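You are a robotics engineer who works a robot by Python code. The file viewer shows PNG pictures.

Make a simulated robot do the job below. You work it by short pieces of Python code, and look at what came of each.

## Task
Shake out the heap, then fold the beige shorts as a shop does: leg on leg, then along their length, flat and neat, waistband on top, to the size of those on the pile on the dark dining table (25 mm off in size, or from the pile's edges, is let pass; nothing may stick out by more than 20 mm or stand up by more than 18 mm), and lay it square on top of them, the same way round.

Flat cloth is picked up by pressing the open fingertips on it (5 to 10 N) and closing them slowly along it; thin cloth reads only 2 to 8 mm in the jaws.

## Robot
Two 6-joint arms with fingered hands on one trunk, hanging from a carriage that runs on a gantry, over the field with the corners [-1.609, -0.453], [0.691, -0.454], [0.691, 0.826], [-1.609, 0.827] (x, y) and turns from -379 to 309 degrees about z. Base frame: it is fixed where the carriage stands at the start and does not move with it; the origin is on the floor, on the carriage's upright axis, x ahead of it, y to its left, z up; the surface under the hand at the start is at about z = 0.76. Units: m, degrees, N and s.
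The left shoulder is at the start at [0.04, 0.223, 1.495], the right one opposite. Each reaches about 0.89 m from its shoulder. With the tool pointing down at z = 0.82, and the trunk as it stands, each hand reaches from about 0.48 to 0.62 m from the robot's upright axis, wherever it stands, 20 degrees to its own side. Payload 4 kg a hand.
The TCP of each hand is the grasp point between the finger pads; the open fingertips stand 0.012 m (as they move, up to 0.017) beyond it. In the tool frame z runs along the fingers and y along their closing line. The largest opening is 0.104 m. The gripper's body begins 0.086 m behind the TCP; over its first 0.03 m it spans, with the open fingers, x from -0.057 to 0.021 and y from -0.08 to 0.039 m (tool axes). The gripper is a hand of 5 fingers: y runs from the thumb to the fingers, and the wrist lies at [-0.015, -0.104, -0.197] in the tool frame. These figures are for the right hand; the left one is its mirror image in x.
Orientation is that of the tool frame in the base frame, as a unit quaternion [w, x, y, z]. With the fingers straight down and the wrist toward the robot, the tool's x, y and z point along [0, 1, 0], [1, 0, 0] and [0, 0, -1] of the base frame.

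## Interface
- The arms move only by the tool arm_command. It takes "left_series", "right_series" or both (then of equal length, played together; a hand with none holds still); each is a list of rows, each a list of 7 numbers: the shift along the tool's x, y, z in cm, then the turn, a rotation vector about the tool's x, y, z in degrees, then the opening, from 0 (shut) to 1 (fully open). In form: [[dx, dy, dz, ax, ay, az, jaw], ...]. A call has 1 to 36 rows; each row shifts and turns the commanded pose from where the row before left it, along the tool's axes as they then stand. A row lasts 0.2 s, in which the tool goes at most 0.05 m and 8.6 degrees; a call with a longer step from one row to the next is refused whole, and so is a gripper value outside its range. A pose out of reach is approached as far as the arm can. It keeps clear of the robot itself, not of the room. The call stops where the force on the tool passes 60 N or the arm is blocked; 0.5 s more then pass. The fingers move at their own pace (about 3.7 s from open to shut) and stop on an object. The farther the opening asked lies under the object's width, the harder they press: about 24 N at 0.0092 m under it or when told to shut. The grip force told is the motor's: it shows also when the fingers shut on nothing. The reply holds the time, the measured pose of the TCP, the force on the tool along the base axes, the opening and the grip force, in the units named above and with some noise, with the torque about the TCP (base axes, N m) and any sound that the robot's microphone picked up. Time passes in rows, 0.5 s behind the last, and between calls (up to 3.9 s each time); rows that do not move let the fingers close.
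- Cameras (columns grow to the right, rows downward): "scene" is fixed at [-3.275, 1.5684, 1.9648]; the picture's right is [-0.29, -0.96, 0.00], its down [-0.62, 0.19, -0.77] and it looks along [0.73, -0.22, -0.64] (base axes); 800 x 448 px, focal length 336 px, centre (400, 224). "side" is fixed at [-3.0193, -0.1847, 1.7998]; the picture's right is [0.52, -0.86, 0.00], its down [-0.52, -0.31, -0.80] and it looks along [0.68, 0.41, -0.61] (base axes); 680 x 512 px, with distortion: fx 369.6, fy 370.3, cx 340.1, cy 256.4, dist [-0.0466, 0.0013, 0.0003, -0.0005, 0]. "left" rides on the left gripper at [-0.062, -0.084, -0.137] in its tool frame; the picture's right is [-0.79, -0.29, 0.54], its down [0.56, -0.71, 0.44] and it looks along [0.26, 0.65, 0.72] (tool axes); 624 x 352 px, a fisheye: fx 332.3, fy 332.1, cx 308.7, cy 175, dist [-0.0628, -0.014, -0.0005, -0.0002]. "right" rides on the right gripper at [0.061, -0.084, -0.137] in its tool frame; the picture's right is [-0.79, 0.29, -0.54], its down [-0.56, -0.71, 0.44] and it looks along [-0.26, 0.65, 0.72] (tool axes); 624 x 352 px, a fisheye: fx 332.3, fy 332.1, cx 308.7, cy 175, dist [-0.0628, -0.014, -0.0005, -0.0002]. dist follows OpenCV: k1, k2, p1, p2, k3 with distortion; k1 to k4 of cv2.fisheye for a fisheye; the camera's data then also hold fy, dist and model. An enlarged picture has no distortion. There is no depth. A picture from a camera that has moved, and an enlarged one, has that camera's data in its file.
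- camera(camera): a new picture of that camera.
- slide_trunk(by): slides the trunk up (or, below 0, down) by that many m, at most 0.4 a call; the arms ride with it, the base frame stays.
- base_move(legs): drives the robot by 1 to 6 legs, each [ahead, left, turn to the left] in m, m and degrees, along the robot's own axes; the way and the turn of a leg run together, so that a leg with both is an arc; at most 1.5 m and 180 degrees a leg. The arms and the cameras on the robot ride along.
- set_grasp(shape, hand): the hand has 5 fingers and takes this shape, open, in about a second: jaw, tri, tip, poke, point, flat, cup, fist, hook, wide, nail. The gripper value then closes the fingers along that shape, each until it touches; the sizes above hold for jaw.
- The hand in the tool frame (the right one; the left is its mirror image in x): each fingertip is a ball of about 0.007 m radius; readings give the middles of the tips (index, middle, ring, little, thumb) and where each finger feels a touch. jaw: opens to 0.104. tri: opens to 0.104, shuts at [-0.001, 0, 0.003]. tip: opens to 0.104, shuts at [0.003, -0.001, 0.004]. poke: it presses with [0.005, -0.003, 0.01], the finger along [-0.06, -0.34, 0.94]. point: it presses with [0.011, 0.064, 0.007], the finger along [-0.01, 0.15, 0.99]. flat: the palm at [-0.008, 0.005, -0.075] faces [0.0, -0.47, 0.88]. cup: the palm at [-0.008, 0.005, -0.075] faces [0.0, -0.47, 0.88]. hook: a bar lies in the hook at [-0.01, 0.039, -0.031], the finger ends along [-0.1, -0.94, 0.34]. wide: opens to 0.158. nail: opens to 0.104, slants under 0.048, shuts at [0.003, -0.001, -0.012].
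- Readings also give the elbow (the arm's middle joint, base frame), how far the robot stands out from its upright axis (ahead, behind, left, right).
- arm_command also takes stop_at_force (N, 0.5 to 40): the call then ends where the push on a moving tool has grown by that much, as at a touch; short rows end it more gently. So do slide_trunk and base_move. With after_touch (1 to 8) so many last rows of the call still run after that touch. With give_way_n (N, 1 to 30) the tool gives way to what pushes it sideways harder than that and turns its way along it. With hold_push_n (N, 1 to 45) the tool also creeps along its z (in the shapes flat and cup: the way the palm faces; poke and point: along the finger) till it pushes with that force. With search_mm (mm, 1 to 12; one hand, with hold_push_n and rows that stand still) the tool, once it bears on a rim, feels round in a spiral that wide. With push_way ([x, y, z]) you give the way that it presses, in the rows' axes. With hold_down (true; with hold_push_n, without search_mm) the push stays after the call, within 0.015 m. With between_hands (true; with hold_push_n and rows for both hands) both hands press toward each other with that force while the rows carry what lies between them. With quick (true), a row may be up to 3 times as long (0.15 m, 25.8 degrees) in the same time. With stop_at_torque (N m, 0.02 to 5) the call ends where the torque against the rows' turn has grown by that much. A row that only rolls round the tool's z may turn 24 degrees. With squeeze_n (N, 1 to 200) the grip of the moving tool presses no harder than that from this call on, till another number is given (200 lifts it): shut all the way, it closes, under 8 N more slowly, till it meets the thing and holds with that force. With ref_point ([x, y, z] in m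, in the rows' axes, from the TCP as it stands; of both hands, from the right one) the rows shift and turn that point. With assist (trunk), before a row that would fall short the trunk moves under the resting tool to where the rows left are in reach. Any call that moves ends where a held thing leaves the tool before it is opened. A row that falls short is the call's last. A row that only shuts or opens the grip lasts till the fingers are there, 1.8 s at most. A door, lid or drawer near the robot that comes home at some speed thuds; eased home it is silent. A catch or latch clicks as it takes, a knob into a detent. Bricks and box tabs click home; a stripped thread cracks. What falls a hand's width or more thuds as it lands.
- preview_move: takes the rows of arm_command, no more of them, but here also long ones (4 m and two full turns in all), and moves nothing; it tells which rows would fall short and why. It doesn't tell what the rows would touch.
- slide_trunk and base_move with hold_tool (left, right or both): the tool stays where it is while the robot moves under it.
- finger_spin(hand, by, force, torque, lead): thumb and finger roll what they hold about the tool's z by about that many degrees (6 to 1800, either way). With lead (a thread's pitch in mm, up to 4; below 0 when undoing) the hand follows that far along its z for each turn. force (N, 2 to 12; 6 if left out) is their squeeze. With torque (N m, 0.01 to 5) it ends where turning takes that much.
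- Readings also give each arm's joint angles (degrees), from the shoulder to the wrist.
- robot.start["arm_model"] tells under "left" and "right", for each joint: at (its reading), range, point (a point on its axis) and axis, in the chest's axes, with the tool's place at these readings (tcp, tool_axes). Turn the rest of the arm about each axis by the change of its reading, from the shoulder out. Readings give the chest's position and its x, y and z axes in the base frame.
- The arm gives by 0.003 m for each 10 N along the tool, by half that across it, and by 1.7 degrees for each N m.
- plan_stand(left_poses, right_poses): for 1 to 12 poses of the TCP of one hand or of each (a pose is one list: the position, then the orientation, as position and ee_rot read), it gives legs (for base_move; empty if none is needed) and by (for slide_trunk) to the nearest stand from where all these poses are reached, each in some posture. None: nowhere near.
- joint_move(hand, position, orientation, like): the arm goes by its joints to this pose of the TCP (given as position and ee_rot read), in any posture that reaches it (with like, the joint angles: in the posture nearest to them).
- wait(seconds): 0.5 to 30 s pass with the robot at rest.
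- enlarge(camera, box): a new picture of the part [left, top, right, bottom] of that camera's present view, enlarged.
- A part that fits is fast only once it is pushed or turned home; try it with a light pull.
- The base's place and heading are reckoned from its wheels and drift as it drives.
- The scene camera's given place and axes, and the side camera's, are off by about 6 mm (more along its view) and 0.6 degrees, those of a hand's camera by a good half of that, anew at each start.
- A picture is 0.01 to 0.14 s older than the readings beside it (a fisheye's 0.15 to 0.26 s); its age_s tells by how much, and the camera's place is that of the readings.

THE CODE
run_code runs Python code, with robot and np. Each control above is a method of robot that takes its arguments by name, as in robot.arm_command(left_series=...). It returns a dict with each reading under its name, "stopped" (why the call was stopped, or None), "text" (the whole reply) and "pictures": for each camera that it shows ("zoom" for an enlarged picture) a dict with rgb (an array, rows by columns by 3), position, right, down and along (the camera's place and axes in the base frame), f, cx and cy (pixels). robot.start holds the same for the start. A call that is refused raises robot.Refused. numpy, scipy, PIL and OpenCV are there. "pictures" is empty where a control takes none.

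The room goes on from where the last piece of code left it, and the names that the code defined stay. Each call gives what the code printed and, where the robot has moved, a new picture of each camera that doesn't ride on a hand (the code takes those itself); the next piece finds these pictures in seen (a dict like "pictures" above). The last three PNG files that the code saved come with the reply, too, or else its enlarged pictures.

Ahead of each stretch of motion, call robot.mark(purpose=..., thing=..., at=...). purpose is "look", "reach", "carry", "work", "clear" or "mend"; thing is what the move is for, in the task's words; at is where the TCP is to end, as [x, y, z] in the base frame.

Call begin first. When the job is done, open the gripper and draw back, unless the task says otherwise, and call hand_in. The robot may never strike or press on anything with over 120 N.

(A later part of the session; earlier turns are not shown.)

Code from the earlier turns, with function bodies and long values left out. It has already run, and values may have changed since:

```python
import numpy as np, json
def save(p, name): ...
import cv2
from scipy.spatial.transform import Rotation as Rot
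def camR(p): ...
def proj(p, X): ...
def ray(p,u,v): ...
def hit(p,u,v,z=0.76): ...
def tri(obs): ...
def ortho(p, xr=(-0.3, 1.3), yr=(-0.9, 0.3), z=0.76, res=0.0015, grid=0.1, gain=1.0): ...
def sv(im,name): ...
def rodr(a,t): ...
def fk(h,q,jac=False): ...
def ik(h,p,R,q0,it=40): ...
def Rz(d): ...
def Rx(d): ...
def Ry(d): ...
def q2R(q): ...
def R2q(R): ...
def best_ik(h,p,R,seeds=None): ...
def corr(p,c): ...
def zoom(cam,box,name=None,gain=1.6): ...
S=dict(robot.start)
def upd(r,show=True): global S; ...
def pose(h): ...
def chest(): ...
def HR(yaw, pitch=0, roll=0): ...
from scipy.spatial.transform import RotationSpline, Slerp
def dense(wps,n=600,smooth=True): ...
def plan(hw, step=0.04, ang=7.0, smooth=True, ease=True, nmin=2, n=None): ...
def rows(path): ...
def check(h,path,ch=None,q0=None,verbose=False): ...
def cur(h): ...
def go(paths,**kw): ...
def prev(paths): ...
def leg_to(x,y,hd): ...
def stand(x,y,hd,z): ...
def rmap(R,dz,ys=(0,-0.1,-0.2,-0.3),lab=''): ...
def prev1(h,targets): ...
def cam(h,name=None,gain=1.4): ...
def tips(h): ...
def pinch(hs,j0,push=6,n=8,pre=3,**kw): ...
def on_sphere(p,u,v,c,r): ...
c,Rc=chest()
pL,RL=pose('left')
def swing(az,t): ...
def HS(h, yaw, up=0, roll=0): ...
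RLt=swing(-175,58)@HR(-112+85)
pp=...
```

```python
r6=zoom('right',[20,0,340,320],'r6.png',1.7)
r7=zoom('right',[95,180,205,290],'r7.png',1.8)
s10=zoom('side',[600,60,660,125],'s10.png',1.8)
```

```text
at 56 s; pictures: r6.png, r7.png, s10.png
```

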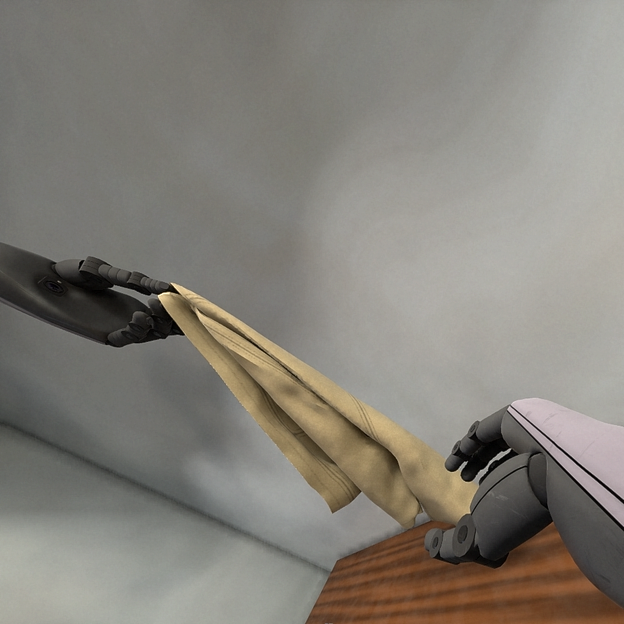

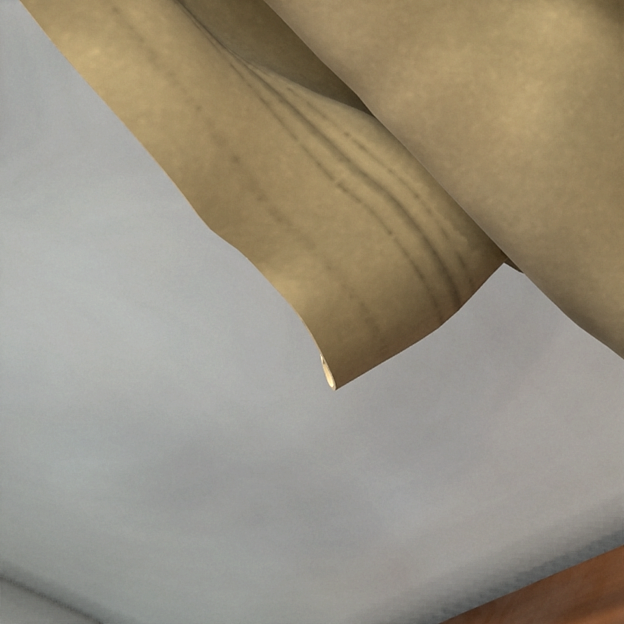

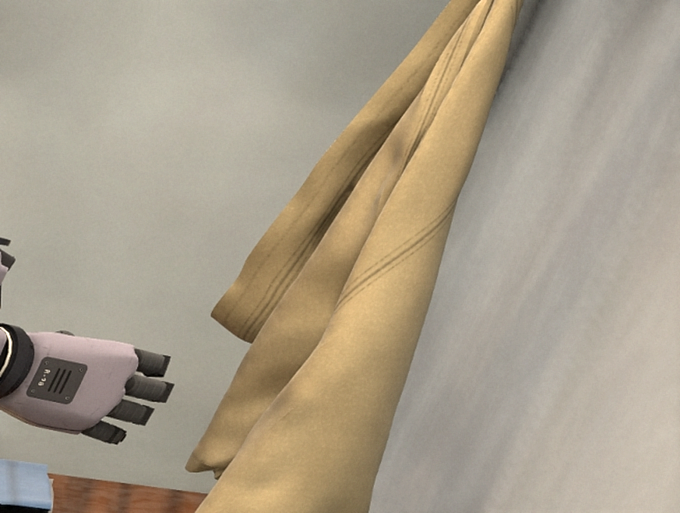

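```python
Cn,e=tri([(r7,335,388),(s10,211,316)]); print(Cn,e,np.linalg.norm(Cn-pose('left')[0]))
E1,e=tri([(r7,458,311),(s10,245,340)]); print('side edge at 41mm',E1,e,np.linalg.norm(E1-Cn))
E2,e=tri([(r7,213,232),(s10,238,277)]); print('top edge',E2,e,np.linalg.norm(E2-Cn))
# check the side camera against the right fingertips
im=np.clip(s10['rgb']*1.8,0,255).astype(np.uint8).copy()
for t in tips('right'):
    u=proj(s10,t); cv2.circle(im,(int(u[0]),int(u[1])),3,(255,0,0),-1)
sv(im,'s10.png')
r8=zoom('right',[95,180,205,290],'r8.png',1.8)
c10=zoom('scene',[480,20,520,55],'c10.png',1.8)
```

```text
[ 0.3793 -0.4852  1.1253] [0.0024967257067547723, 0.002496725706754965] 0.3599428157778583
side edge at 41mm [ 0.3661 -0.5191  1.1098] [0.002863706553559784, 0.0028637065535601983] 0.039634805750448095
top edge [ 0.3519 -0.4901  1.1746] [0.004684994576316022, 0.004684994576316013] 0.0565658126031437
at 60 s; pictures: s10.png, r8.png, c10.png
```

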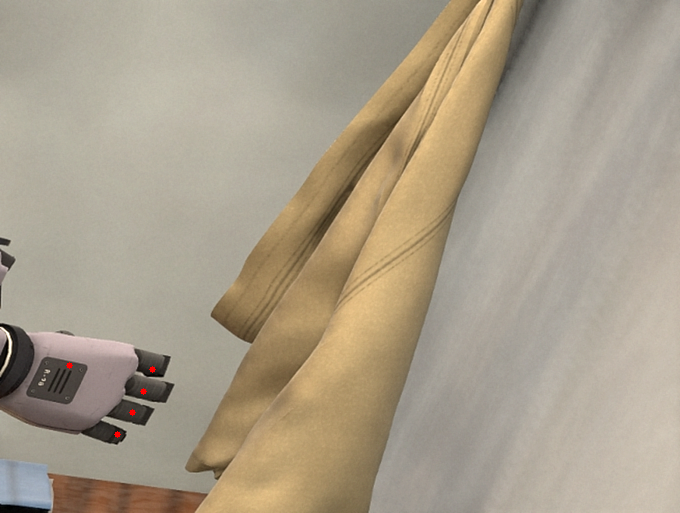

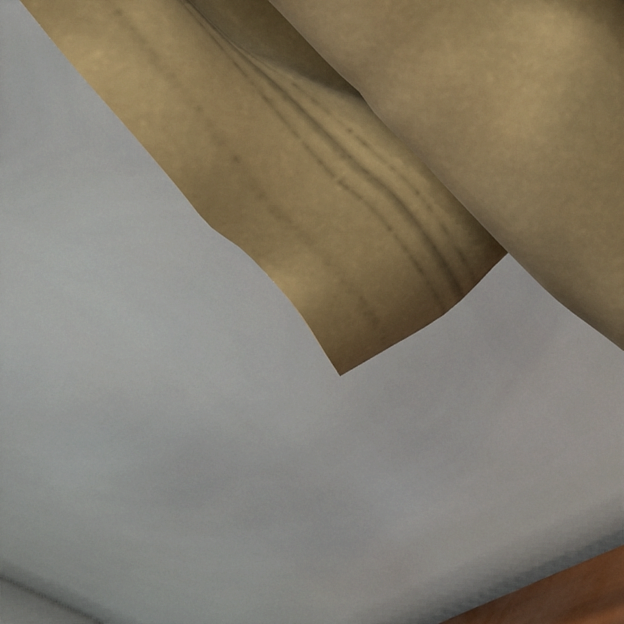

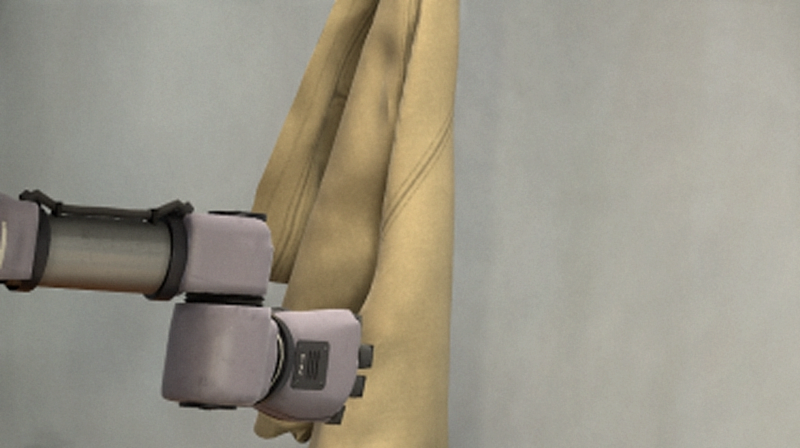

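```python
c,Rc=chest(); pL,RL=pose('left'); qL=np.array(S['left_joint angles'])
for tw in (130,145,160):
  for x in (0.28,0.32,0.36,0.40):
    for y in (-0.54,-0.59,-0.63):
        best=None
        for az in range(-210,-89,15):
            for t in (20,35,50,65,80):
                R=swing(az,t)@HR(-112+tw)
                q,e,mg=ik('left',Rc.T@(np.array([x,y,1.455])-c),Rc.T@R,qL+[0,0,0,0,0,0,50],it=25)
                if e<1e-3:
                    sc=min(mg,10)-0.1*t
                    if best is None or sc>best[0]: best=(round(sc,1),az,t,round(mg),np.round(q))
        print(tw,x,y,best)
for x in (0.2,0.24,0.28,0.32):
    for y in (-0.44,-0.5):
      for up in (-15,-35):
        s=''
        for yaw in (-75,-60,-45,-30,-15,0):
            b=best_ik('right',Rc.T@(np.array([x,y,1.125])-c),Rc.T@HS('right',yaw,up))
            s+=(' %3d(%3d)'%(b[2],b[0][1]) if b else '     .   ')
        print(x,y,up,s)
```

```text
130 0.28 -0.54 (np.float64(-7.0), -165, 80, 1, array([  48.,  -11.,    0.,   88.,   35., -114.,  138.]))
130 0.28 -0.59 (np.float64(0.6), -165, 80, 9, array([  56.,   -9.,    0.,   72.,   36., -106.,  133.]))
130 0.28 -0.63 (3.5, -165, 65, 11, array([  74.,  -12.,    0.,   41.,   23., -102.,  128.]))
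130 0.32 -0.54 (np.float64(-0.4), -150, 80, 8, array([  40.,  -15.,    0.,  102.,   16., -107.,  132.]))
130 0.32 -0.59 (2.0, -150, 80, 11, array([  46.,  -12.,    0.,   90.,   19., -101.,  132.]))
130 0.32 -0.63 (5.0, -165, 50, 11, array([ 89., -12.,   0.,  13.,  12., -96., 124.]))
130 0.36 -0.54 (np.float64(-1.5), -150, 80, 7, array([  39.,   -8.,    0.,  105.,   24., -108.,  134.]))
130 0.36 -0.59 (2.0, -150, 80, 13, array([  46.,   -6.,    0.,   91.,   25., -102.,  132.]))
130 0.36 -0.63 (5.0, -165, 50, 11, array([  82.,   -9.,    0.,   27.,   12., -104.,  122.]))
130 0.4 -0.54 (np.float64(1.2), -135, 80, 9, array([ 33., -14.,   0., 111.,   2., -99., 126.]))
130 0.4 -0.59 (np.float64(4.0), -165, 20, 6, array([  89.,  -15.,    0.,   10.,  -14., -109.,  122.]))
130 0.4 -0.63 (np.float64(4.5), -135, 35, 8, array([  71.,  -15.,    0.,   45.,  -19., -107.,  122.]))
145 0.28 -0.54 (np.float64(-3.7), -150, 80, 4, array([  43.,  -18.,    0.,   96.,   21., -111.,  146.]))
145 0.28 -0.59 (np.float64(0.8), -150, 80, 9, array([  50.,  -14.,    0.,   83.,   24., -103.,  145.]))
145 0.28 -0.63 (2.0, -165, 80, 16, array([ 74.,  -6.,   0.,  37.,  44., -99., 135.]))
145 0.32 -0.54 (np.float64(-5.4), -150, 80, 3, array([  43.,  -11.,    0.,   99.,   28., -112.,  148.]))
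145 0.32 -0.59 (np.float64(1.6), -150, 80, 10, array([  50.,   -9.,    0.,   85.,   29., -105.,  145.]))
145 0.32 -0.63 (np.float64(3.9), -150, 50, 9, array([  77.,  -14.,    0.,   37.,    7., -106.,  141.]))
145 0.36 -0.54 (np.float64(-2.3), -135, 80, 6, array([  37.,  -17.,    0.,  108.,    5., -105.,  139.]))
145 0.36 -0.59 (np.float64(1.3), -135, 80, 9, array([ 42., -14.,   0.,  96.,   8., -98., 140.]))
145 0.36 -0.63 (np.float64(3.2), -135, 35, 7, array([  83.,  -16.,    0.,   23.,   -9., -104.,  141.]))
145 0.4 -0.54 (np.float64(0.6), -135, 80, 9, array([  36.,   -9.,    0.,  110.,   13., -106.,  142.]))
145 0.4 -0.59 (2.0, -135, 80, 15, array([  42.,   -7.,    0.,   98.,   15., -100.,  142.]))
145 0.4 -0.63 (3.5, -135, 65, 11, array([  56.,   -9.,    0.,   76.,    6., -104.,  139.]))
160 0.28 -0.54 (np.float64(-6.4), -150, 80, 2, array([  46.,  -13.,    0.,   93.,   34., -113.,  162.]))
160 0.28 -0.59 (np.float64(0.9), -150, 80, 9, array([  53.,  -11.,    0.,   78.,   36., -106.,  158.]))
160 0.28 -0.63 (3.5, -150, 65, 11, array([  71.,  -12.,    0.,   47.,   25., -104.,  155.]))
160 0.32 -0.54 (np.float64(-4.4), -135, 80, 4, array([  39.,  -19.,    0.,  103.,   10., -108.,  153.]))
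160 0.32 -0.59 (np.float64(-0.5), -135, 80, 8, array([  45.,  -15.,    0.,   91.,   14., -102.,  154.]))
160 0.32 -0.63 (2.0, -150, 80, 13, array([  60.,   -5.,    0.,   64.,   40., -102.,  153.]))
160 0.36 -0.54 (np.float64(-3.2), -135, 80, 5, array([  39.,  -12.,    0.,  106.,   18., -110.,  156.]))
160 0.36 -0.59 (2.0, -135, 80, 12, array([  45.,   -9.,    0.,   94.,   20., -103.,  155.]))
160 0.36 -0.63 (5.0, -150, 50, 10, array([  85.,   -8.,    0.,   22.,   18., -105.,  149.]))
160 0.4 -0.54 (np.float64(-3.6), -135, 80, 4, array([  39.,   -4.,    0.,  108.,   27., -111.,  158.]))
160 0.4 -0.59 (2.0, -135, 80, 11, array([  45.,   -3.,    0.,   95.,   27., -104.,  156.]))
160 0.4 -0.63 (np.float64(3.7), -120, 35, 7, array([  81.,  -14.,    0.,   27.,  -10., -108.,  153.]))
0.2 -0.44 -15      .      5(-17)   5(-17)  14( -8)  21( -1)  25(  2)
0.2 -0.44 -35      .        .        .      5(-17)  13( -9)  19( -3)
0.2 -0.5 -15      .      6(-16)   7(-15)  15( -7)  22(  0)  25(  2)
0.2 -0.5 -35      .      2(-20)   1(-21)   7(-15)  14( -8)  19( -3)
0.24 -0.44 -15      .        .      1(-21)   9(-13)  16( -6)  21( -1)
0.24 -0.44 -35      .        .        .        .      7(-15)  13( -9)
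0.24 -0.5 -15      .        .      3(-19)  11(-11)  17( -5)  21( -1)
0.24 -0.5 -35      .        .        .      2(-20)   9(-13)  15( -7)
0.28 -0.44 -15      .        .        .      4(-18)  11(-11)  16( -6)
0.28 -0.44 -35      .        .        .        .      2(-20)   8(-14)
0.28 -0.5 -15      .        .        .      6(-16)  13( -9)  18( -4)
0.28 -0.5 -35      .        .        .        .      4(-18)  10(-12)
0.32 -0.44 -15      .        .        .      0(-22)   6(-16)  12(-10)
0.32 -0.44 -35      .        .        .        .        .      3(-19)
0.32 -0.5 -15      .        .      0(-22)   3(-19)   9(-13)  14( -8)
0.32 -0.5 -35      .        .        .        .      0(-22)   6(-16)
at 60 s; pictures: none, as the robot has not moved
```

```python
RLt=swing(-143,74)@HR(-112+157)
pp=plan({'left':[cur('left'),(np.array([0.345,-0.605,1.46]),RLt,0)]},step=0.02,ang=4.5)
ck=check('left',pp['left']); print(len(pp['left']),ck)
print('cam y min',min((p+R@np.array([-0.062,-0.084,-0.137]))[1] for p,R,_ in pp['left']))
t=robot.preview_move(left_series=rows(pp['left']))['text']; print(t)
if 'every row is in reach' in t:
    go(pp)
    r5=cam('right','r5.png',1.7)
    s9=zoom('side',[570,20,680,150],'s9.png',1.8)
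    c9=zoom('scene',[465,0,535,80],'c9.png',1.8)
```

```text
17 {'margin': np.float64(6.0), 'err': np.float64(0.0002), 'dq': np.float64(4.6), 'q': array([  54.2,   -7.9,    0. ,   80.1,   25.9, -108.3,  153.7]), 'elmin': array([ 0.417, -0.245,  1.446]), 'elmax': array([ 0.444, -0.24 ,  1.468])}
cam y min -0.6061037740313252
every row is in reach
left fingertips at the last pose, as now bent (base frame): [[0.347, -0.61, 1.451], [0.336, -0.598, 1.455], [0.328, -0.585, 1.463], [0.327, -0.565, 1.468], [0.344, -0.606, 1.462]]
t 63.3 stopped None base [0.2829, 0.1022, -92.6] chest [0.2826, 0.1017, 1.6207]
  left [0.3449, -0.6042, 1.4593] F [-0.1, -0.2, -2.7] w 0.0 g 23.4 q [53.9, -8.1, 0.0, 80.5, 25.4, -108.3, 153.9] el [0.443, -0.239, 1.444]
  right [0.1103, -0.4004, 1.1254] F [-2.0, 0.1, 0.6] w 0.0521 g 0.1 q [-0.4, 11.9, 0.0, 84.3, 90.8, -40.8, -4.5] el [-0.014, 0.046, 1.284]
at 64 s; pictures: scene, side, r5.png, s9.png, c9.png
```

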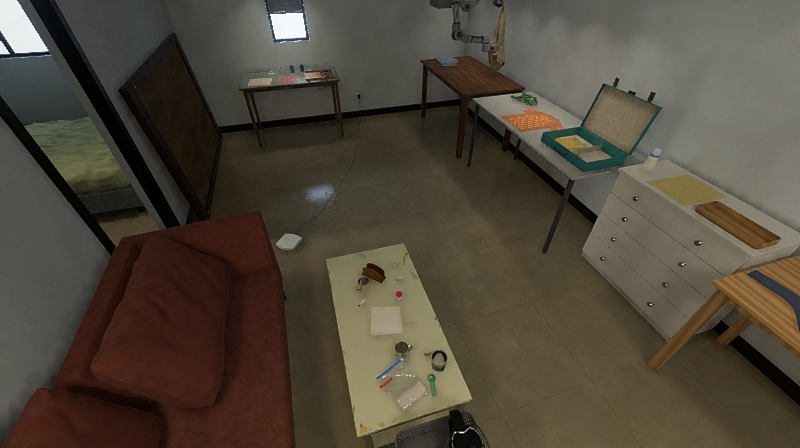

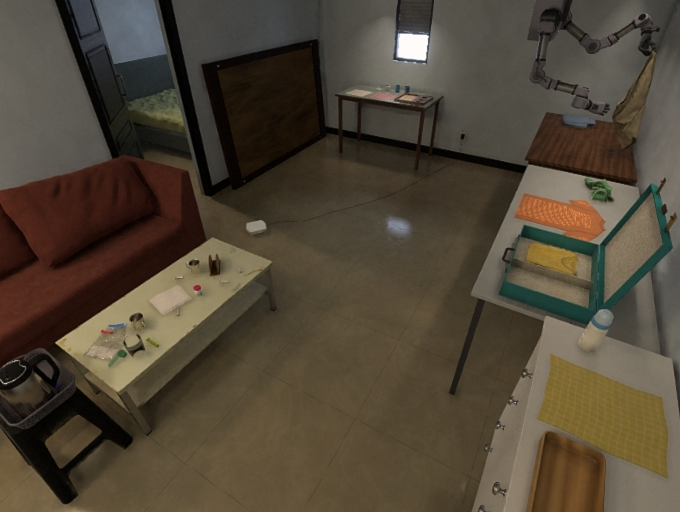

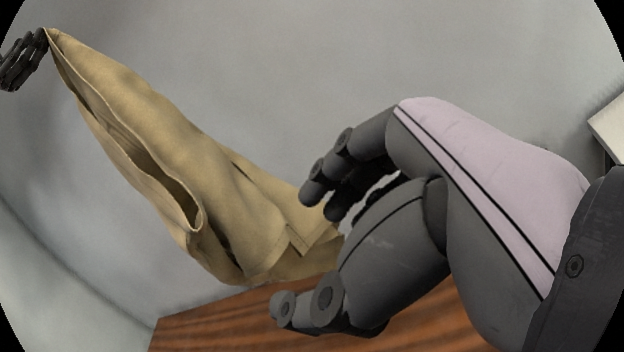

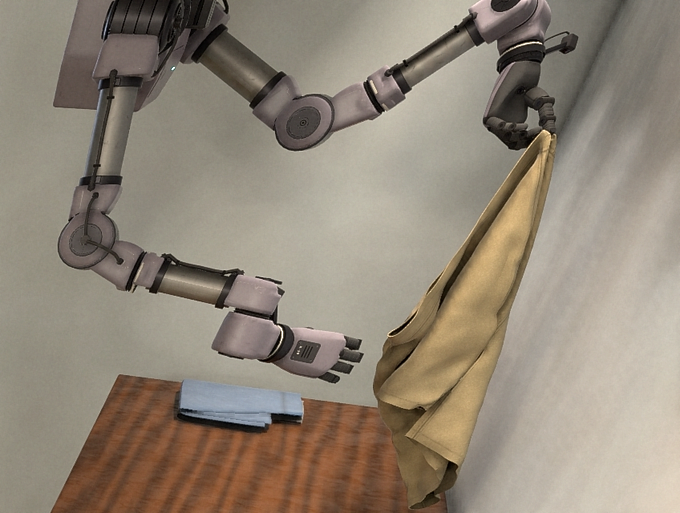

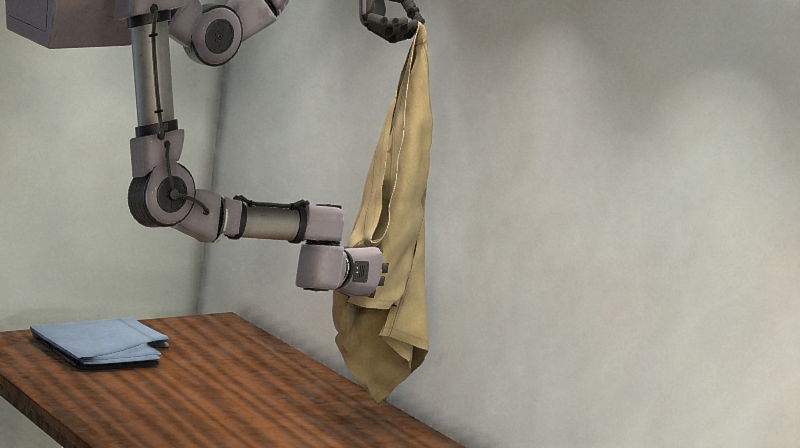

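```python
r7=zoom('right',[140,160,260,280],'r7.png',1.8)
s10=zoom('side',[600,70,650,125],'s10.png',1.8)
c10=zoom('scene',[480,20,520,55],'c10.png',1.8)
```

```text
at 68 s; pictures: r7.png, s10.png, c10.png
```

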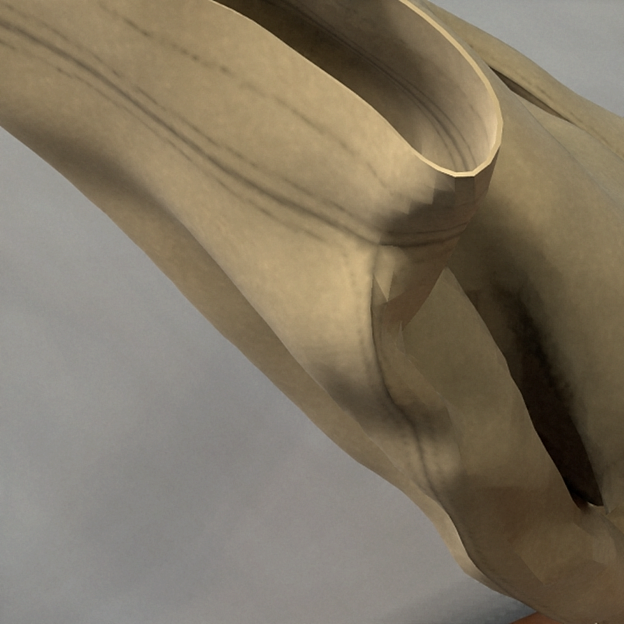

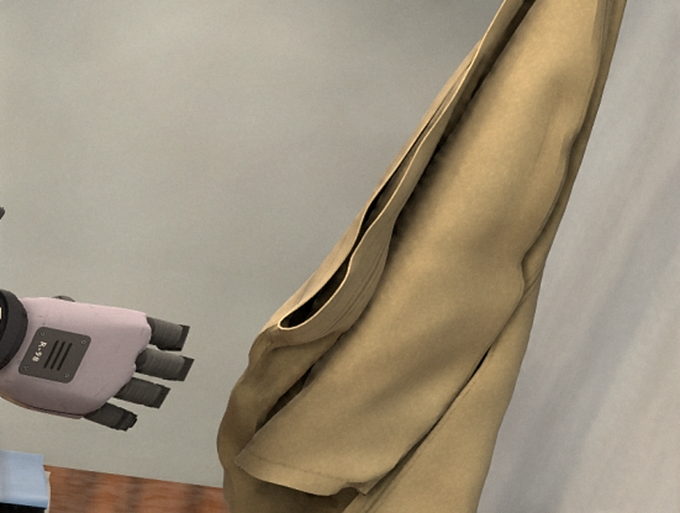

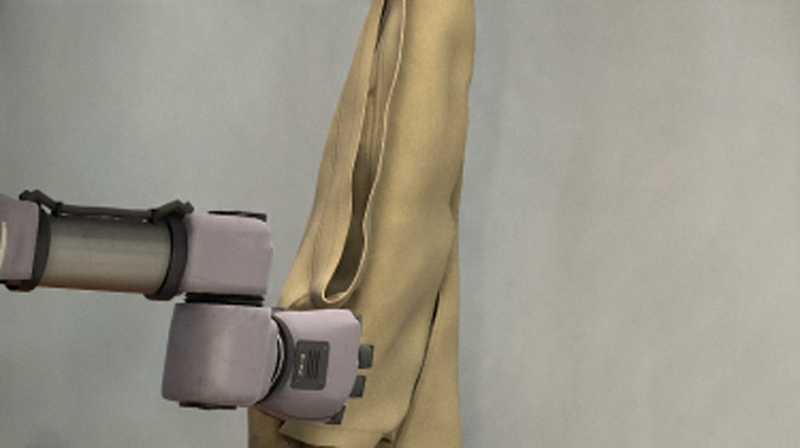

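```python
Cn,e=tri([(r7,466,174),(s10,282,327),(c10,333,305)]); print('bottom',Cn,e,np.linalg.norm(Cn-pose('left')[0]))
def curve_match(pa,ca,pb,cb):
    out=[]
    cb=np.array(cb,float); t=np.linspace(0,len(cb)-1,200); B=np.stack([np.interp(t,np.arange(len(cb)),cb[:,i]) for i in(0,1)],1)
    for u,v in ca:
        rs=[tri([(pa,u,v),(pb,*b)]) for b in B]; i=int(np.argmin([r[1][0] for r in rs])); out.append(rs[i][0]); print((u,v),rs[i][0],round(rs[i][1][0],4),B[i].round())
    return out
print('near layer edge'); curve_match(r7,[(440,168),(405,142),(375,108),(300,52),(215,0)],s10,[(281,322),(300,304),(325,280),(348,258),(357,238),(368,205),(400,165),(440,110)])
print('far layer edge'); curve_match(r7,[(490,160),(501,125),(492,85),(460,42),(405,0)],s10,[(282,328),(298,326),(322,308),(345,282),(353,252),(372,222),(405,178),(440,120)])
print('junction',[ (d, (ray(r7,378,243)[0]+ray(r7,378,243)[1]*d).round(3), proj(s10,ray(r7,378,243)[0]+ray(r7,378,243)[1]*d).round(), proj(c10,ray(r7,378,243)[0]+ray(r7,378,243)[1]*d).round()) for d in (0.34,0.36,0.38,0.40)])
```

```text
bottom [ 0.2293 -0.5125  1.1245] [0.001883455286005851, 0.0028966234961832825, 0.003639358977378738] 0.36585809136937286
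near layer edge
(440, 168) [ 0.2297 -0.5118  1.1302] 0.0004 [281. 322.]
(405, 142) [ 0.2348 -0.5163  1.1377] 0.0001 [292. 312.]
(375, 108) [ 0.2373 -0.521   1.1465] 0.0002 [304. 300.]
(300, 52) [ 0.2493 -0.5319  1.1642] 0.0001 [331. 274.]
(215, 0) [ 0.2609 -0.5393  1.1839] 0.0001 [354. 246.]
far layer edge
(490, 160) [ 0.2191 -0.5126  1.1266] 0.002 [282. 328.]
(501, 125) [ 0.2091 -0.512   1.1305] 0.0002 [282. 328.]
(492, 85) [ 0.2117 -0.5232  1.1348] 0.0001 [301. 324.]
(460, 42) [ 0.215  -0.5309  1.1448] 0.0001 [319. 310.]
(405, 0) [ 0.222  -0.5375  1.1581] 0.0001 [337. 291.]
junction [(0.34, array([ 0.258, -0.51 ,  1.123]), array([273., 323.]), array([317., 296.])), (0.36, array([ 0.272, -0.523,  1.118]), array([289., 328.]), array([321., 298.])), (0.38, array([ 0.286, -0.536,  1.112]), array([304., 334.]), array([326., 301.])), (0.4, array([ 0.3  , -0.549,  1.106]), array([319., 339.]), array([330., 304.]))]
at 68 s; pictures: none, as the robot has not moved
```

```python
RG=HS('right',-12,-8,25); G=np.array([0.249,-0.524,1.139])
pp=plan({'right':[cur('right'),(G-0.06*RG[:,2],RG,0.6)]},step=0.025,ang=5)
print(check('right',pp['right']), check('right',[(G,RG,0)]))
t=robot.preview_move(right_series=rows(pp['right']+[(G,RG,0.6)]))['text']; print(t)
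if 'every row is in reach' in t:
    go(pp)
    r5=cam('right','r5.png',1.7)
    r7=zoom('right',[200,130,400,330],'r7.png',1.8)
    s10=zoom('side',[600,70,650,125],'s10.png',1.8)
```

```text
{'margin': np.float64(21.3), 'err': np.float64(0.0002), 'dq': np.float64(7.0), 'q': array([ 19. ,  -1.7,   0. ,  68.3,  61.2, -46.7,  33. ]), 'elmin': array([-0.014, -0.07 ,  1.282]), 'elmax': array([0.062, 0.046, 1.305])} {'margin': np.float64(15.1), 'err': np.float64(0.0), 'dq': np.float64(34.9), 'q': array([ 22.3,  -7.9,   0. ,  61.3,  57.6, -42.2,  30.4]), 'elmin': array([ 0.099, -0.087,  1.317]), 'elmax': array([ 0.099, -0.087,  1.317])}
every row is in reach
right fingertips at the last pose, as now bent (base frame): [[0.244, -0.558, 1.132], [0.243, -0.551, 1.115], [0.239, -0.542, 1.098], [0.227, -0.529, 1.082], [0.26, -0.496, 1.152]]
t 74.1 stopped None base [0.2829, 0.1022, -92.6] chest [0.2826, 0.1018, 1.6207]
  left [0.3447, -0.6041, 1.4598] F [0.0, -0.6, -2.6] w 0.0 g 24.4 q [54.0, -8.1, 0.0, 80.5, 25.5, -108.3, 153.9] el [0.443, -0.239, 1.445]
  right [0.1898, -0.5112, 1.1469] F [-2.2, 0.4, 0.6] w 0.061 g 0.1 q [18.9, -1.6, 0.0, 68.4, 61.3, -46.5, 33.0] el [0.062, -0.069, 1.305]
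at 74 s; pictures: scene, side, r5.png, r7.png, s10.png
```

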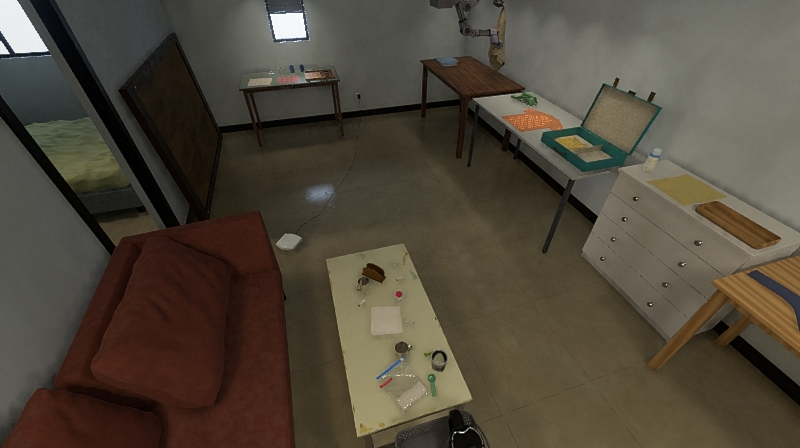

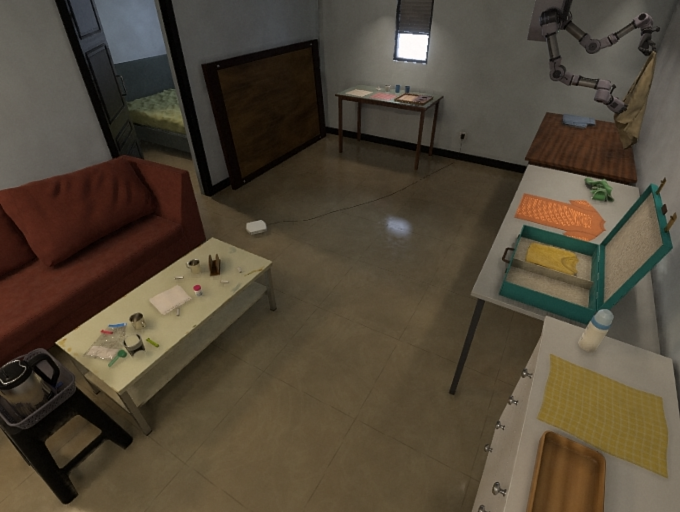

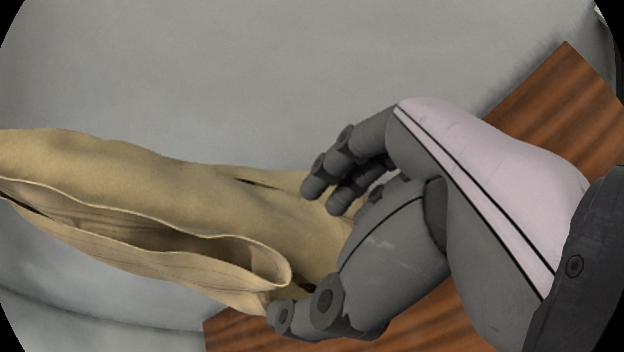

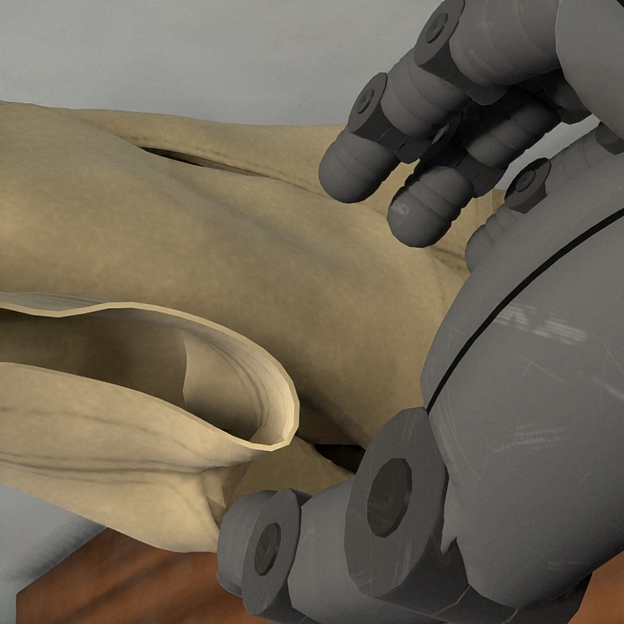

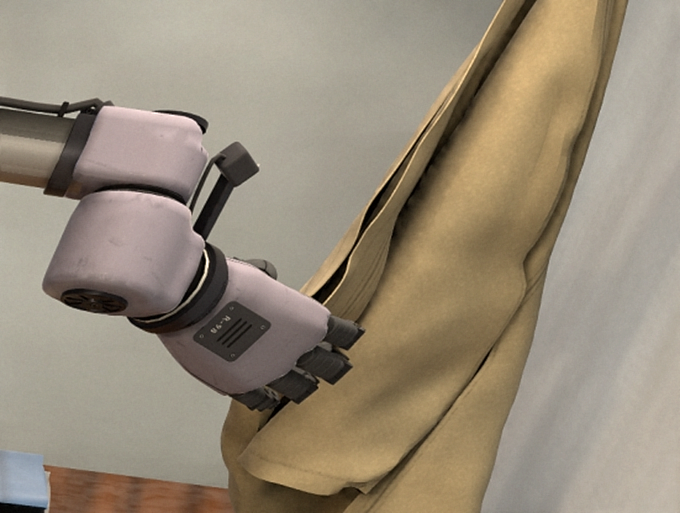

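```python
for X in ([0.2293,-0.5125,1.1245],[0.2297,-0.5118,1.1302],[0.2373,-0.521,1.1465],[0.2493,-0.5319,1.1642],[0.2091,-0.512,1.1305],[0.215,-0.5309,1.1448],[0.26,-0.512,1.122],G): print(X,proj(r7,X).round())
p,R=pose('right')
o,d=ray(r7,275,447)
for s in (0.17,0.18,0.19,0.2,0.21,0.22): X=o+d*s; print(s,X,proj(c10,X).round(),proj(s10,X).round(), (R.T@(X-p)).round(3))
```

```text
[0.2293, -0.5125, 1.1245] [302. 410.]
[0.2297, -0.5118, 1.1302] [281. 412.]
[0.2373, -0.521, 1.1465] [196. 380.]
[0.2493, -0.5319, 1.1642] [ 94. 350.]
[0.2091, -0.512, 1.1305] [338. 370.]
[0.215, -0.5309, 1.1448] [253. 294.]
[0.26, -0.512, 1.122] [235. 465.]
[ 0.249 -0.524  1.139] [195. 393.]
0.17 [ 0.2044 -0.4922  1.1546] [336. 270.] [267. 294.] [-0.001 -0.023  0.009]
0.18 [ 0.2116 -0.4955  1.1486] [334. 276.] [268. 301.] [-0.005 -0.02   0.018]
0.19 [ 0.2189 -0.4988  1.1426] [332. 281.] [269. 307.] [-0.008 -0.016  0.026]
0.2 [ 0.2262 -0.5021  1.1365] [330. 287.] [270. 314.] [-0.012 -0.013  0.035]
0.21 [ 0.2335 -0.5054  1.1305] [328. 293.] [271. 320.] [-0.016 -0.009  0.043]
0.22 [ 0.2407 -0.5087  1.1245] [326. 299.] [273. 326.] [-0.019 -0.005  0.052]
at 74 s; pictures: none, as the robot has not moved
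```

```python
G=p+R@np.array([-0.002,-0.003,0.062])
pp=plan({'right':[cur('right'),(G,R,0.5)]},step=0.015)
pp['right']+= [(G,R,0.0),(G,R,0.0)]
go(pp)
r5=cam('right','r5.png',1.7)
r7=zoom('right',[220,150,390,320],'r7.png',1.8)
print(S['right_fingertips'])
```

```text
t 79.3 stopped None base [0.2829, 0.1022, -92.6] chest [0.2826, 0.1017, 1.6207]
  left [0.3449, -0.6042, 1.4598] F [-0.1, -0.7, -2.6] w 0.0 g 24.2 q [54.0, -8.1, 0.0, 80.4, 25.5, -108.3, 153.9] el [0.443, -0.239, 1.445]
  right [0.2507, -0.5217, 1.1377] F [-2.0, 0.3, 0.8] w 0.0 g 23.8 q [21.7, -8.2, 0.0, 61.7, 57.4, -41.9, 30.3] el [0.1, -0.085, 1.315]
[[0.0055, 0.0019, 0.0036], [-0.0103, 0.0022, 0.005], [-0.0264, -0.0001, 0.0014], [-0.0427, 0.0012, -0.013], [-0.0006, -0.0088, 0.0039]]
at 79 s; pictures: scene, side, r5.png, r7.png
```

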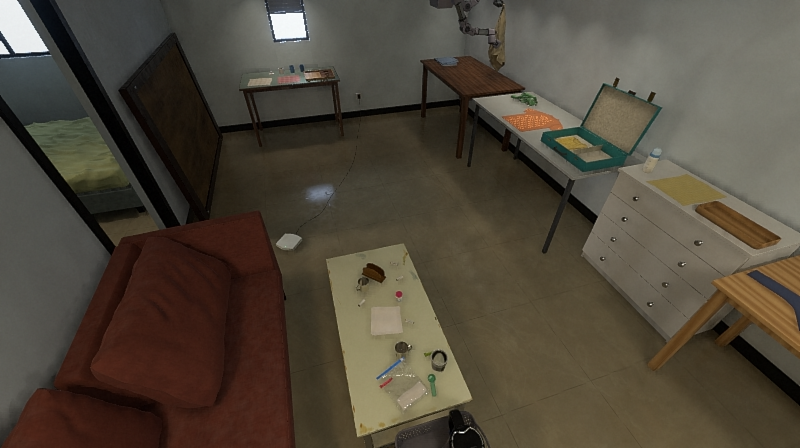

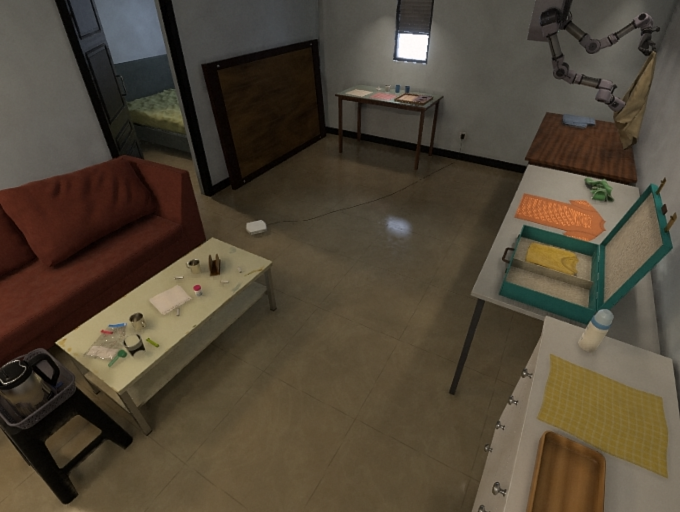

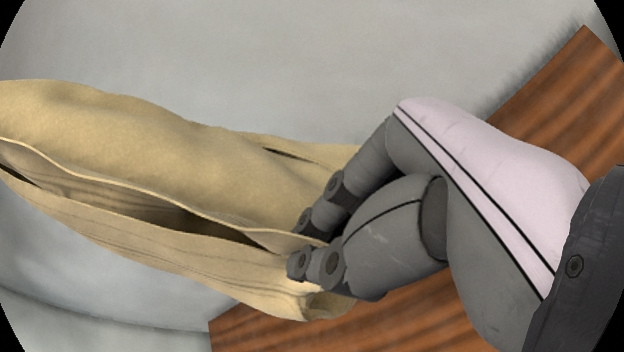

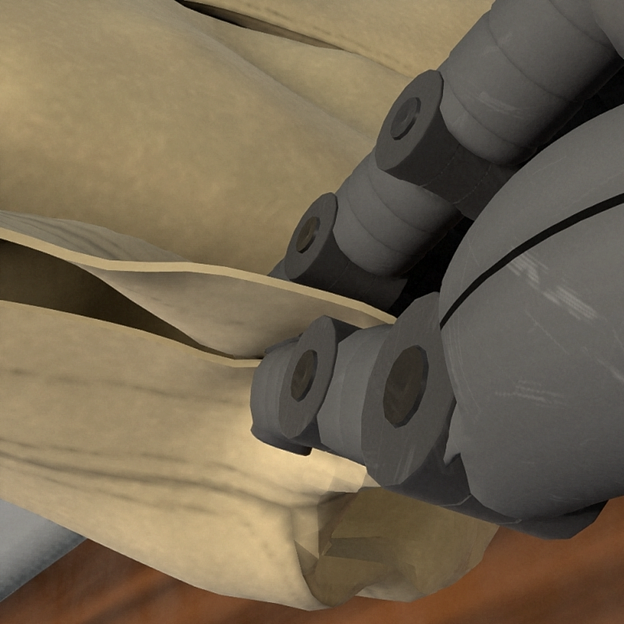

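```python
l8=cam('left','l8.png',1.5)
b5=zoom('left',[270,130,470,330],'b5.png',1.6)
s11=zoom('side',[638,42,668,78],'s11.png',1.8)
```

```text
at 80 s; pictures: l8.png, b5.png, s11.png
```

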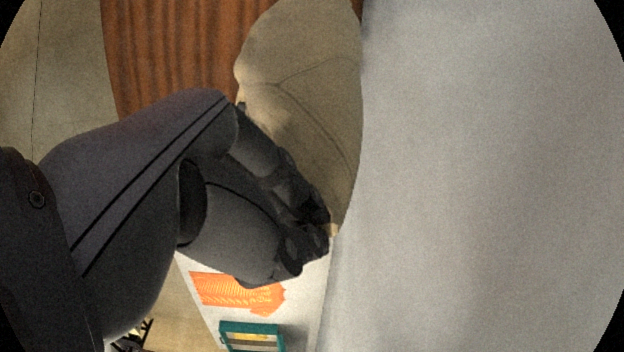

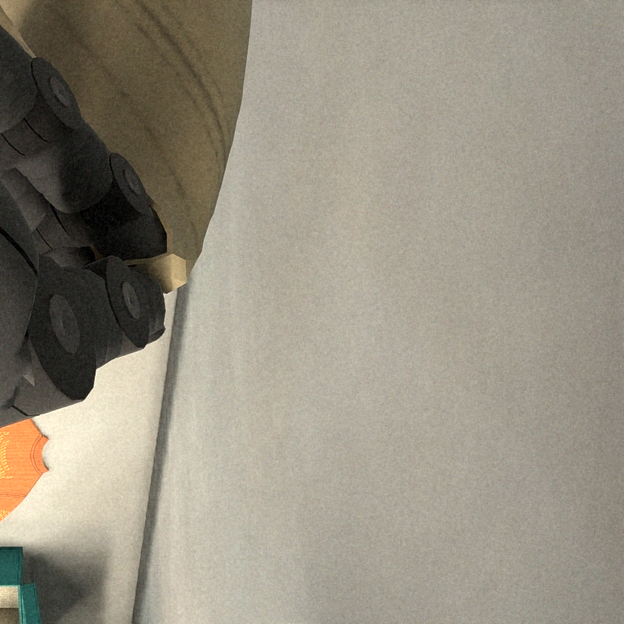

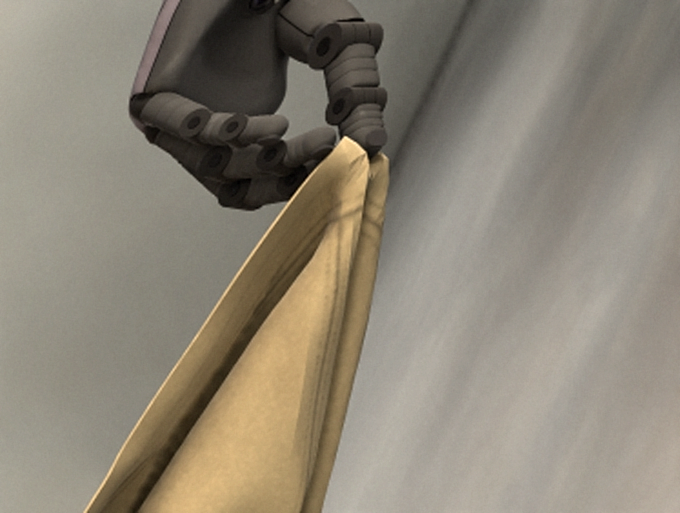

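```python
c11=zoom('scene',[485,0,520,20],'c11.png',1.8)
r9=zoom('right',[0,60,160,260],'r9.png',1.6)
```

```text
at 80 s; pictures: c11.png, r9.png
```

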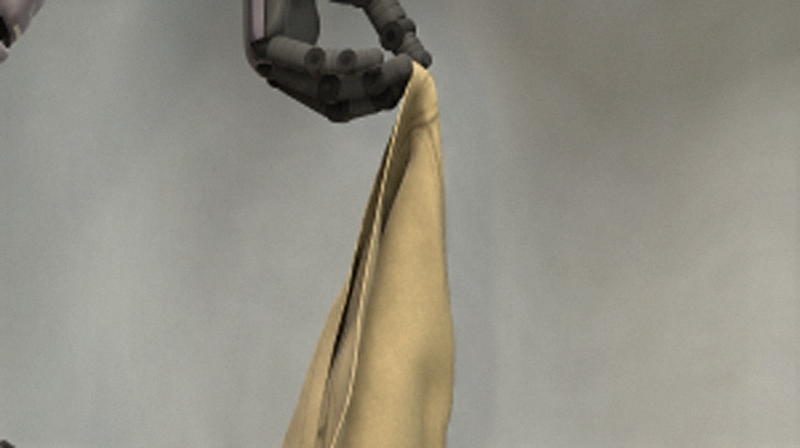

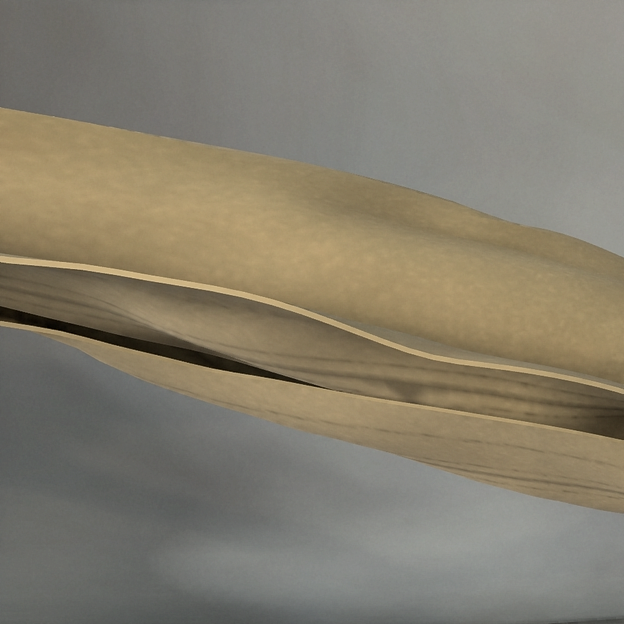

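```python
c,Rc=chest(); qL=np.array(S['left_joint angles']); qR=np.array(S['right_joint angles'])
def LP(yaw,s,az=None): return swing(yaw-180 if az is None else az,s)@HR(yaw)
for cz,y,z in [(1.62,-0.52,1.37),(1.62,-0.52,1.45),(1.62,-0.52,1.3),(1.5,-0.62,1.26),(1.5,-0.5,1.12),(1.5,-0.35,0.97),(1.5,-0.2,0.85),(1.5,-0.1,0.80),(1.42,-0.62,1.26),(1.42,-0.1,0.80)]:
    cc=c.copy(); cc[2]=cz
    print(cz,y,z)
    for yaw,s in [(45,60),(45,75),(60,60),(60,75),(60,90),(75,75),(75,90),(45,45)]:
        q,e,mg=ik('left',Rc.T@(np.array([0.435,y,z])-cc),Rc.T@LP(yaw,s),qL,it=60)
        if e<1e-3: print('   L',yaw,s,round(mg),np.round(q))
    for yaw,s in [(-70,20),(-70,45),(-60,35)]:
        q,e,mg=ik('right',Rc.T@(np.array([0.09,y,z])-cc),Rc.T@HR(yaw,s),qR,it=60)
        if e<1e-3: print('   R',yaw,s,round(mg),np.round(q))
```

```text
1.62 -0.52 1.37
   L 45 75 9 [  29.   -0.    0.  109.   25. -106.  152.]
   L 60 75 12 [  27.   -9.    0.  111.    8. -103.  158.]
   L 60 90 14 [ 18.  -6.   0. 116.  17. -85. 158.]
   L 75 75 5 [ 26. -18.   0. 109. -10. -97. 165.]
   L 75 90 5 [ 16. -18.   0. 114.  -5. -79. 163.]
   R -70 20 15 [ 29.  -8.   0. 107.  12. -82. -18.]
   R -70 45 19 [ 15.  -4.   0. 113.  27. -51. -25.]
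   R -60 35 25 [ 22.   2.   0. 110.  35. -67. -25.]
1.62 -0.52 1.45
   L 60 75 0 [  36.  -10.    0.  113.    8. -115.  161.]
   L 60 90 10 [ 27.  -6.   0. 120.  16. -98. 162.]
   L 75 75 4 [  36.  -19.    0.  111.  -12. -109.  165.]
   L 75 90 3 [ 26. -20.   0. 118.  -8. -92. 163.]
   R -70 20 15 [ 38.  -8.   0. 109.  11. -93. -15.]
   R -70 45 18 [ 23.  -5.   0. 118.  22. -63. -18.]
   R -60 35 25 [ 30.   2.   0. 114.  33. -77. -18.]
1.62 -0.52 1.3
   L 45 60 6 [  31.   -6.    0.   96.   10. -109.  145.]
   L 45 75 19 [ 23.  -0.   0. 103.  24. -96. 147.]
   L 60 60 9 [  29.  -11.    0.   97.   -1. -106.  156.]
   L 60 75 15 [ 20.  -8.   0. 106.   9. -92. 156.]
   L 60 90 18 [ 12.  -5.   0. 109.  18. -74. 154.]
   L 75 75 6 [ 19. -17.   0. 105.  -8. -86. 165.]
   L 75 90 7 [ 11. -16.   0. 108.  -2. -67. 163.]
   R -70 20 16 [ 23.  -7.   0. 102.  13. -71. -21.]
   R -70 45 20 [ 11.  -3.   0. 106.  34. -41. -32.]
   R -60 35 25 [ 17.   2.   0. 104.  39. -58. -32.]
1.5 -0.62 1.26
   L 45 60 10 [  53.   -4.    0.   71.   13. -105.  145.]
   L 45 75 19 [ 44.   0.   0.  82.  25. -96. 147.]
   L 60 60 12 [  51.   -7.    0.   74.    4. -103.  159.]
   L 60 75 13 [ 41.  -5.   0.  86.  11. -93. 159.]
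   L 60 90 15 [ 33.  -3.   0.  93.  19. -77. 157.]
   L 75 75 1 [ 40. -12.   0.  86.  -4. -89. 171.]
   L 75 90 4 [ 31. -12.   0.  93.  -1. -72. 168.]
   L 45 45 6 [  63.   -7.    0.   53.    2. -109.  144.]
   R -70 20 17 [ 44.  -6.   0.  81.  14. -71. -18.]
   R -70 45 20 [ 31.  -3.   0.  91.  30. -45. -28.]
   R -60 35 24 [ 38.   1.   0.  86.  37. -60. -31.]
1.5 -0.5 1.12
   L 45 60 13 [  24.   -6.    0.   96.   10. -102.  142.]
   L 45 75 23 [ 16.  -0.   0. 102.  24. -88. 143.]
   L 60 60 12 [ 22. -11.   0.  97.  -1. -98. 154.]
   L 60 75 15 [ 13.  -8.   0. 104.   9. -83. 154.]
   L 60 90 18 [  6.  -5.   0. 106.  20. -65. 150.]
   L 75 75 7 [ 12. -16.   0. 103.  -7. -77. 165.]
   L 75 90 8 [  4. -15.   0. 104.  -0. -57. 161.]
   L 45 45 5 [  32.  -11.    0.   85.   -4. -110.  141.]
   R -70 20 16 [ 16.  -7.   0. 101.  15. -64. -24.]
   R -70 45 22 [  5.  -1.   0. 103.  41. -34. -41.]
   R -60 35 26 [ 11.   3.   0. 101.  43. -51. -39.]
1.5 -0.35 0.97
   L 45 60 15 [ -6.  -8.   0. 105.   8. -82. 136.]
   L 45 75 22 [-11.  -1.   0. 106.  26. -67. 133.]
   L 60 60 9 [ -8. -14.   0. 105.  -2. -77. 148.]
   L 60 75 13 [-14. -10.   0. 107.  12. -60. 144.]
   L 60 90 18 [-18.  -5.   0. 104.  31. -42. 134.]
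   L 75 75 5 [-16. -18.   0. 104.  -4. -52. 158.]
   L 75 90 8 [-20. -15.   0. 101.  10. -31. 150.]
   L 45 45 9 [  1. -14.   0.  98.  -9. -94. 136.]
   R -70 20 18 [-11.  -5.   0. 106.  24. -44. -36.]
   R -70 45 30 [-16.   7.   0. 100.  92. -21. -88.]
   R -60 35 30 [-13.   7.   0. 102.  66. -35. -64.]
1.5 -0.2 0.85
   L 45 60 15 [-26.  -8.   0.  98.  11. -57. 128.]
   L 45 75 22 [-28.  -1.   0.  96.  36. -44. 116.]
   L 60 60 10 [-28. -13.   0.  97.   2. -50. 143.]
   L 60 75 15 [-31.  -8.   0.  95.  24. -34. 130.]
   L 60 90 22 [-30.  -1.   0.  90.  66. -24.  97.]
   L 75 75 8 [-32. -15.   0.  91.   5. -24. 151.]
   L 75 90 14 [-32.  -9.   0.  89.  56. -11. 109.]
   L 45 45 8 [-21. -15.   0.  96.  -8. -69. 134.]
   R -70 20 22 [-29.  -1.   0.  98.  53. -24. -64.]
   R -70 45 13 [ -23.   12.    0.   70.  151.  -42. -149.]
   R -60 35 36 [ -25.   13.    0.   85.  117.  -33. -117.]
1.5 -0.1 0.8
   L 45 60 15 [-35.  -8.   0.  92.  16. -42. 122.]
   L 45 75 23 [-35.  -0.   0.  88.  49. -33.  99.]
   L 60 60 11 [-37. -12.   0.  90.   6. -34. 139.]
   L 60 75 17 [-37.  -6.   0.  87.  42. -22. 112.]
   L 60 90 28 [-33.   5.   0.  74. 114. -24.  51.]
   L 75 75 10 [-38. -13.   0.  83.  24. -10. 134.]
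   L 75 90 13 [-33.   2.   0.  67. 151. -21.  22.]
   L 45 45 9 [-32. -14.   0.  92.  -7. -54. 133.]
   R -70 20 29 [ -36.    6.    0.   90.   97.  -19. -104.]
   R -70 45 6 [ -22.   11.    0.   46.  158.  -63. -162.]
   R -60 35 26 [ -28.   14.    0.   68.  138.  -45. -143.]
1.42 -0.62 1.26
   L 45 60 2 [  61.   -4.    0.   71.   14. -113.  148.]
   L 45 75 10 [  51.    0.    0.   85.   26. -105.  151.]
   L 60 60 3 [  58.   -7.    0.   75.    5. -112.  161.]
   L 60 75 11 [  49.   -6.    0.   89.   11. -102.  161.]
   L 60 90 11 [ 40.  -3.   0.  97.  18. -88. 161.]
   L 75 75 0 [ 48. -12.   0.  88.  -4. -99. 172.]
   L 75 90 2 [ 38. -12.   0.  97.  -2. -83. 170.]
   R -70 20 17 [ 51.  -6.   0.  83.  13. -80. -15.]
   R -70 45 19 [ 37.  -4.   0.  96.  24. -54. -21.]
   R -60 35 24 [ 44.   1.   0.  89.  34. -69. -25.]
1.42 -0.1 0.8
   L 45 60 12 [-43. -11.   0. 111.  12. -54. 123.]
   L 45 75 21 [-45.  -2.   0. 108.  38. -41. 111.]
   L 60 60 6 [-44. -17.   0. 110.   4. -47. 136.]
   L 60 75 13 [-47. -10.   0. 107.  29. -31. 122.]
   L 60 90 20 [-46.   0.   0. 100.  78. -22.  86.]
   L 75 75 5 [-48. -18.   0. 104.  16. -21. 137.]
   L 75 90 17 [-47.  -6.   0. 100.  82. -11.  84.]
   L 45 45 3 [-38. -20.   0. 110. -10. -66. 128.]
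   R -70 20 21 [-45.   2.   0. 110.  63. -21. -72.]
   R -70 45 5 [ -38.   15.    0.   80.  159.  -45. -155.]
   R -60 35 25 [ -41.   18.    0.   95.  132.  -32. -129.]
at 80 s; pictures: none, as the robot has not moved
```

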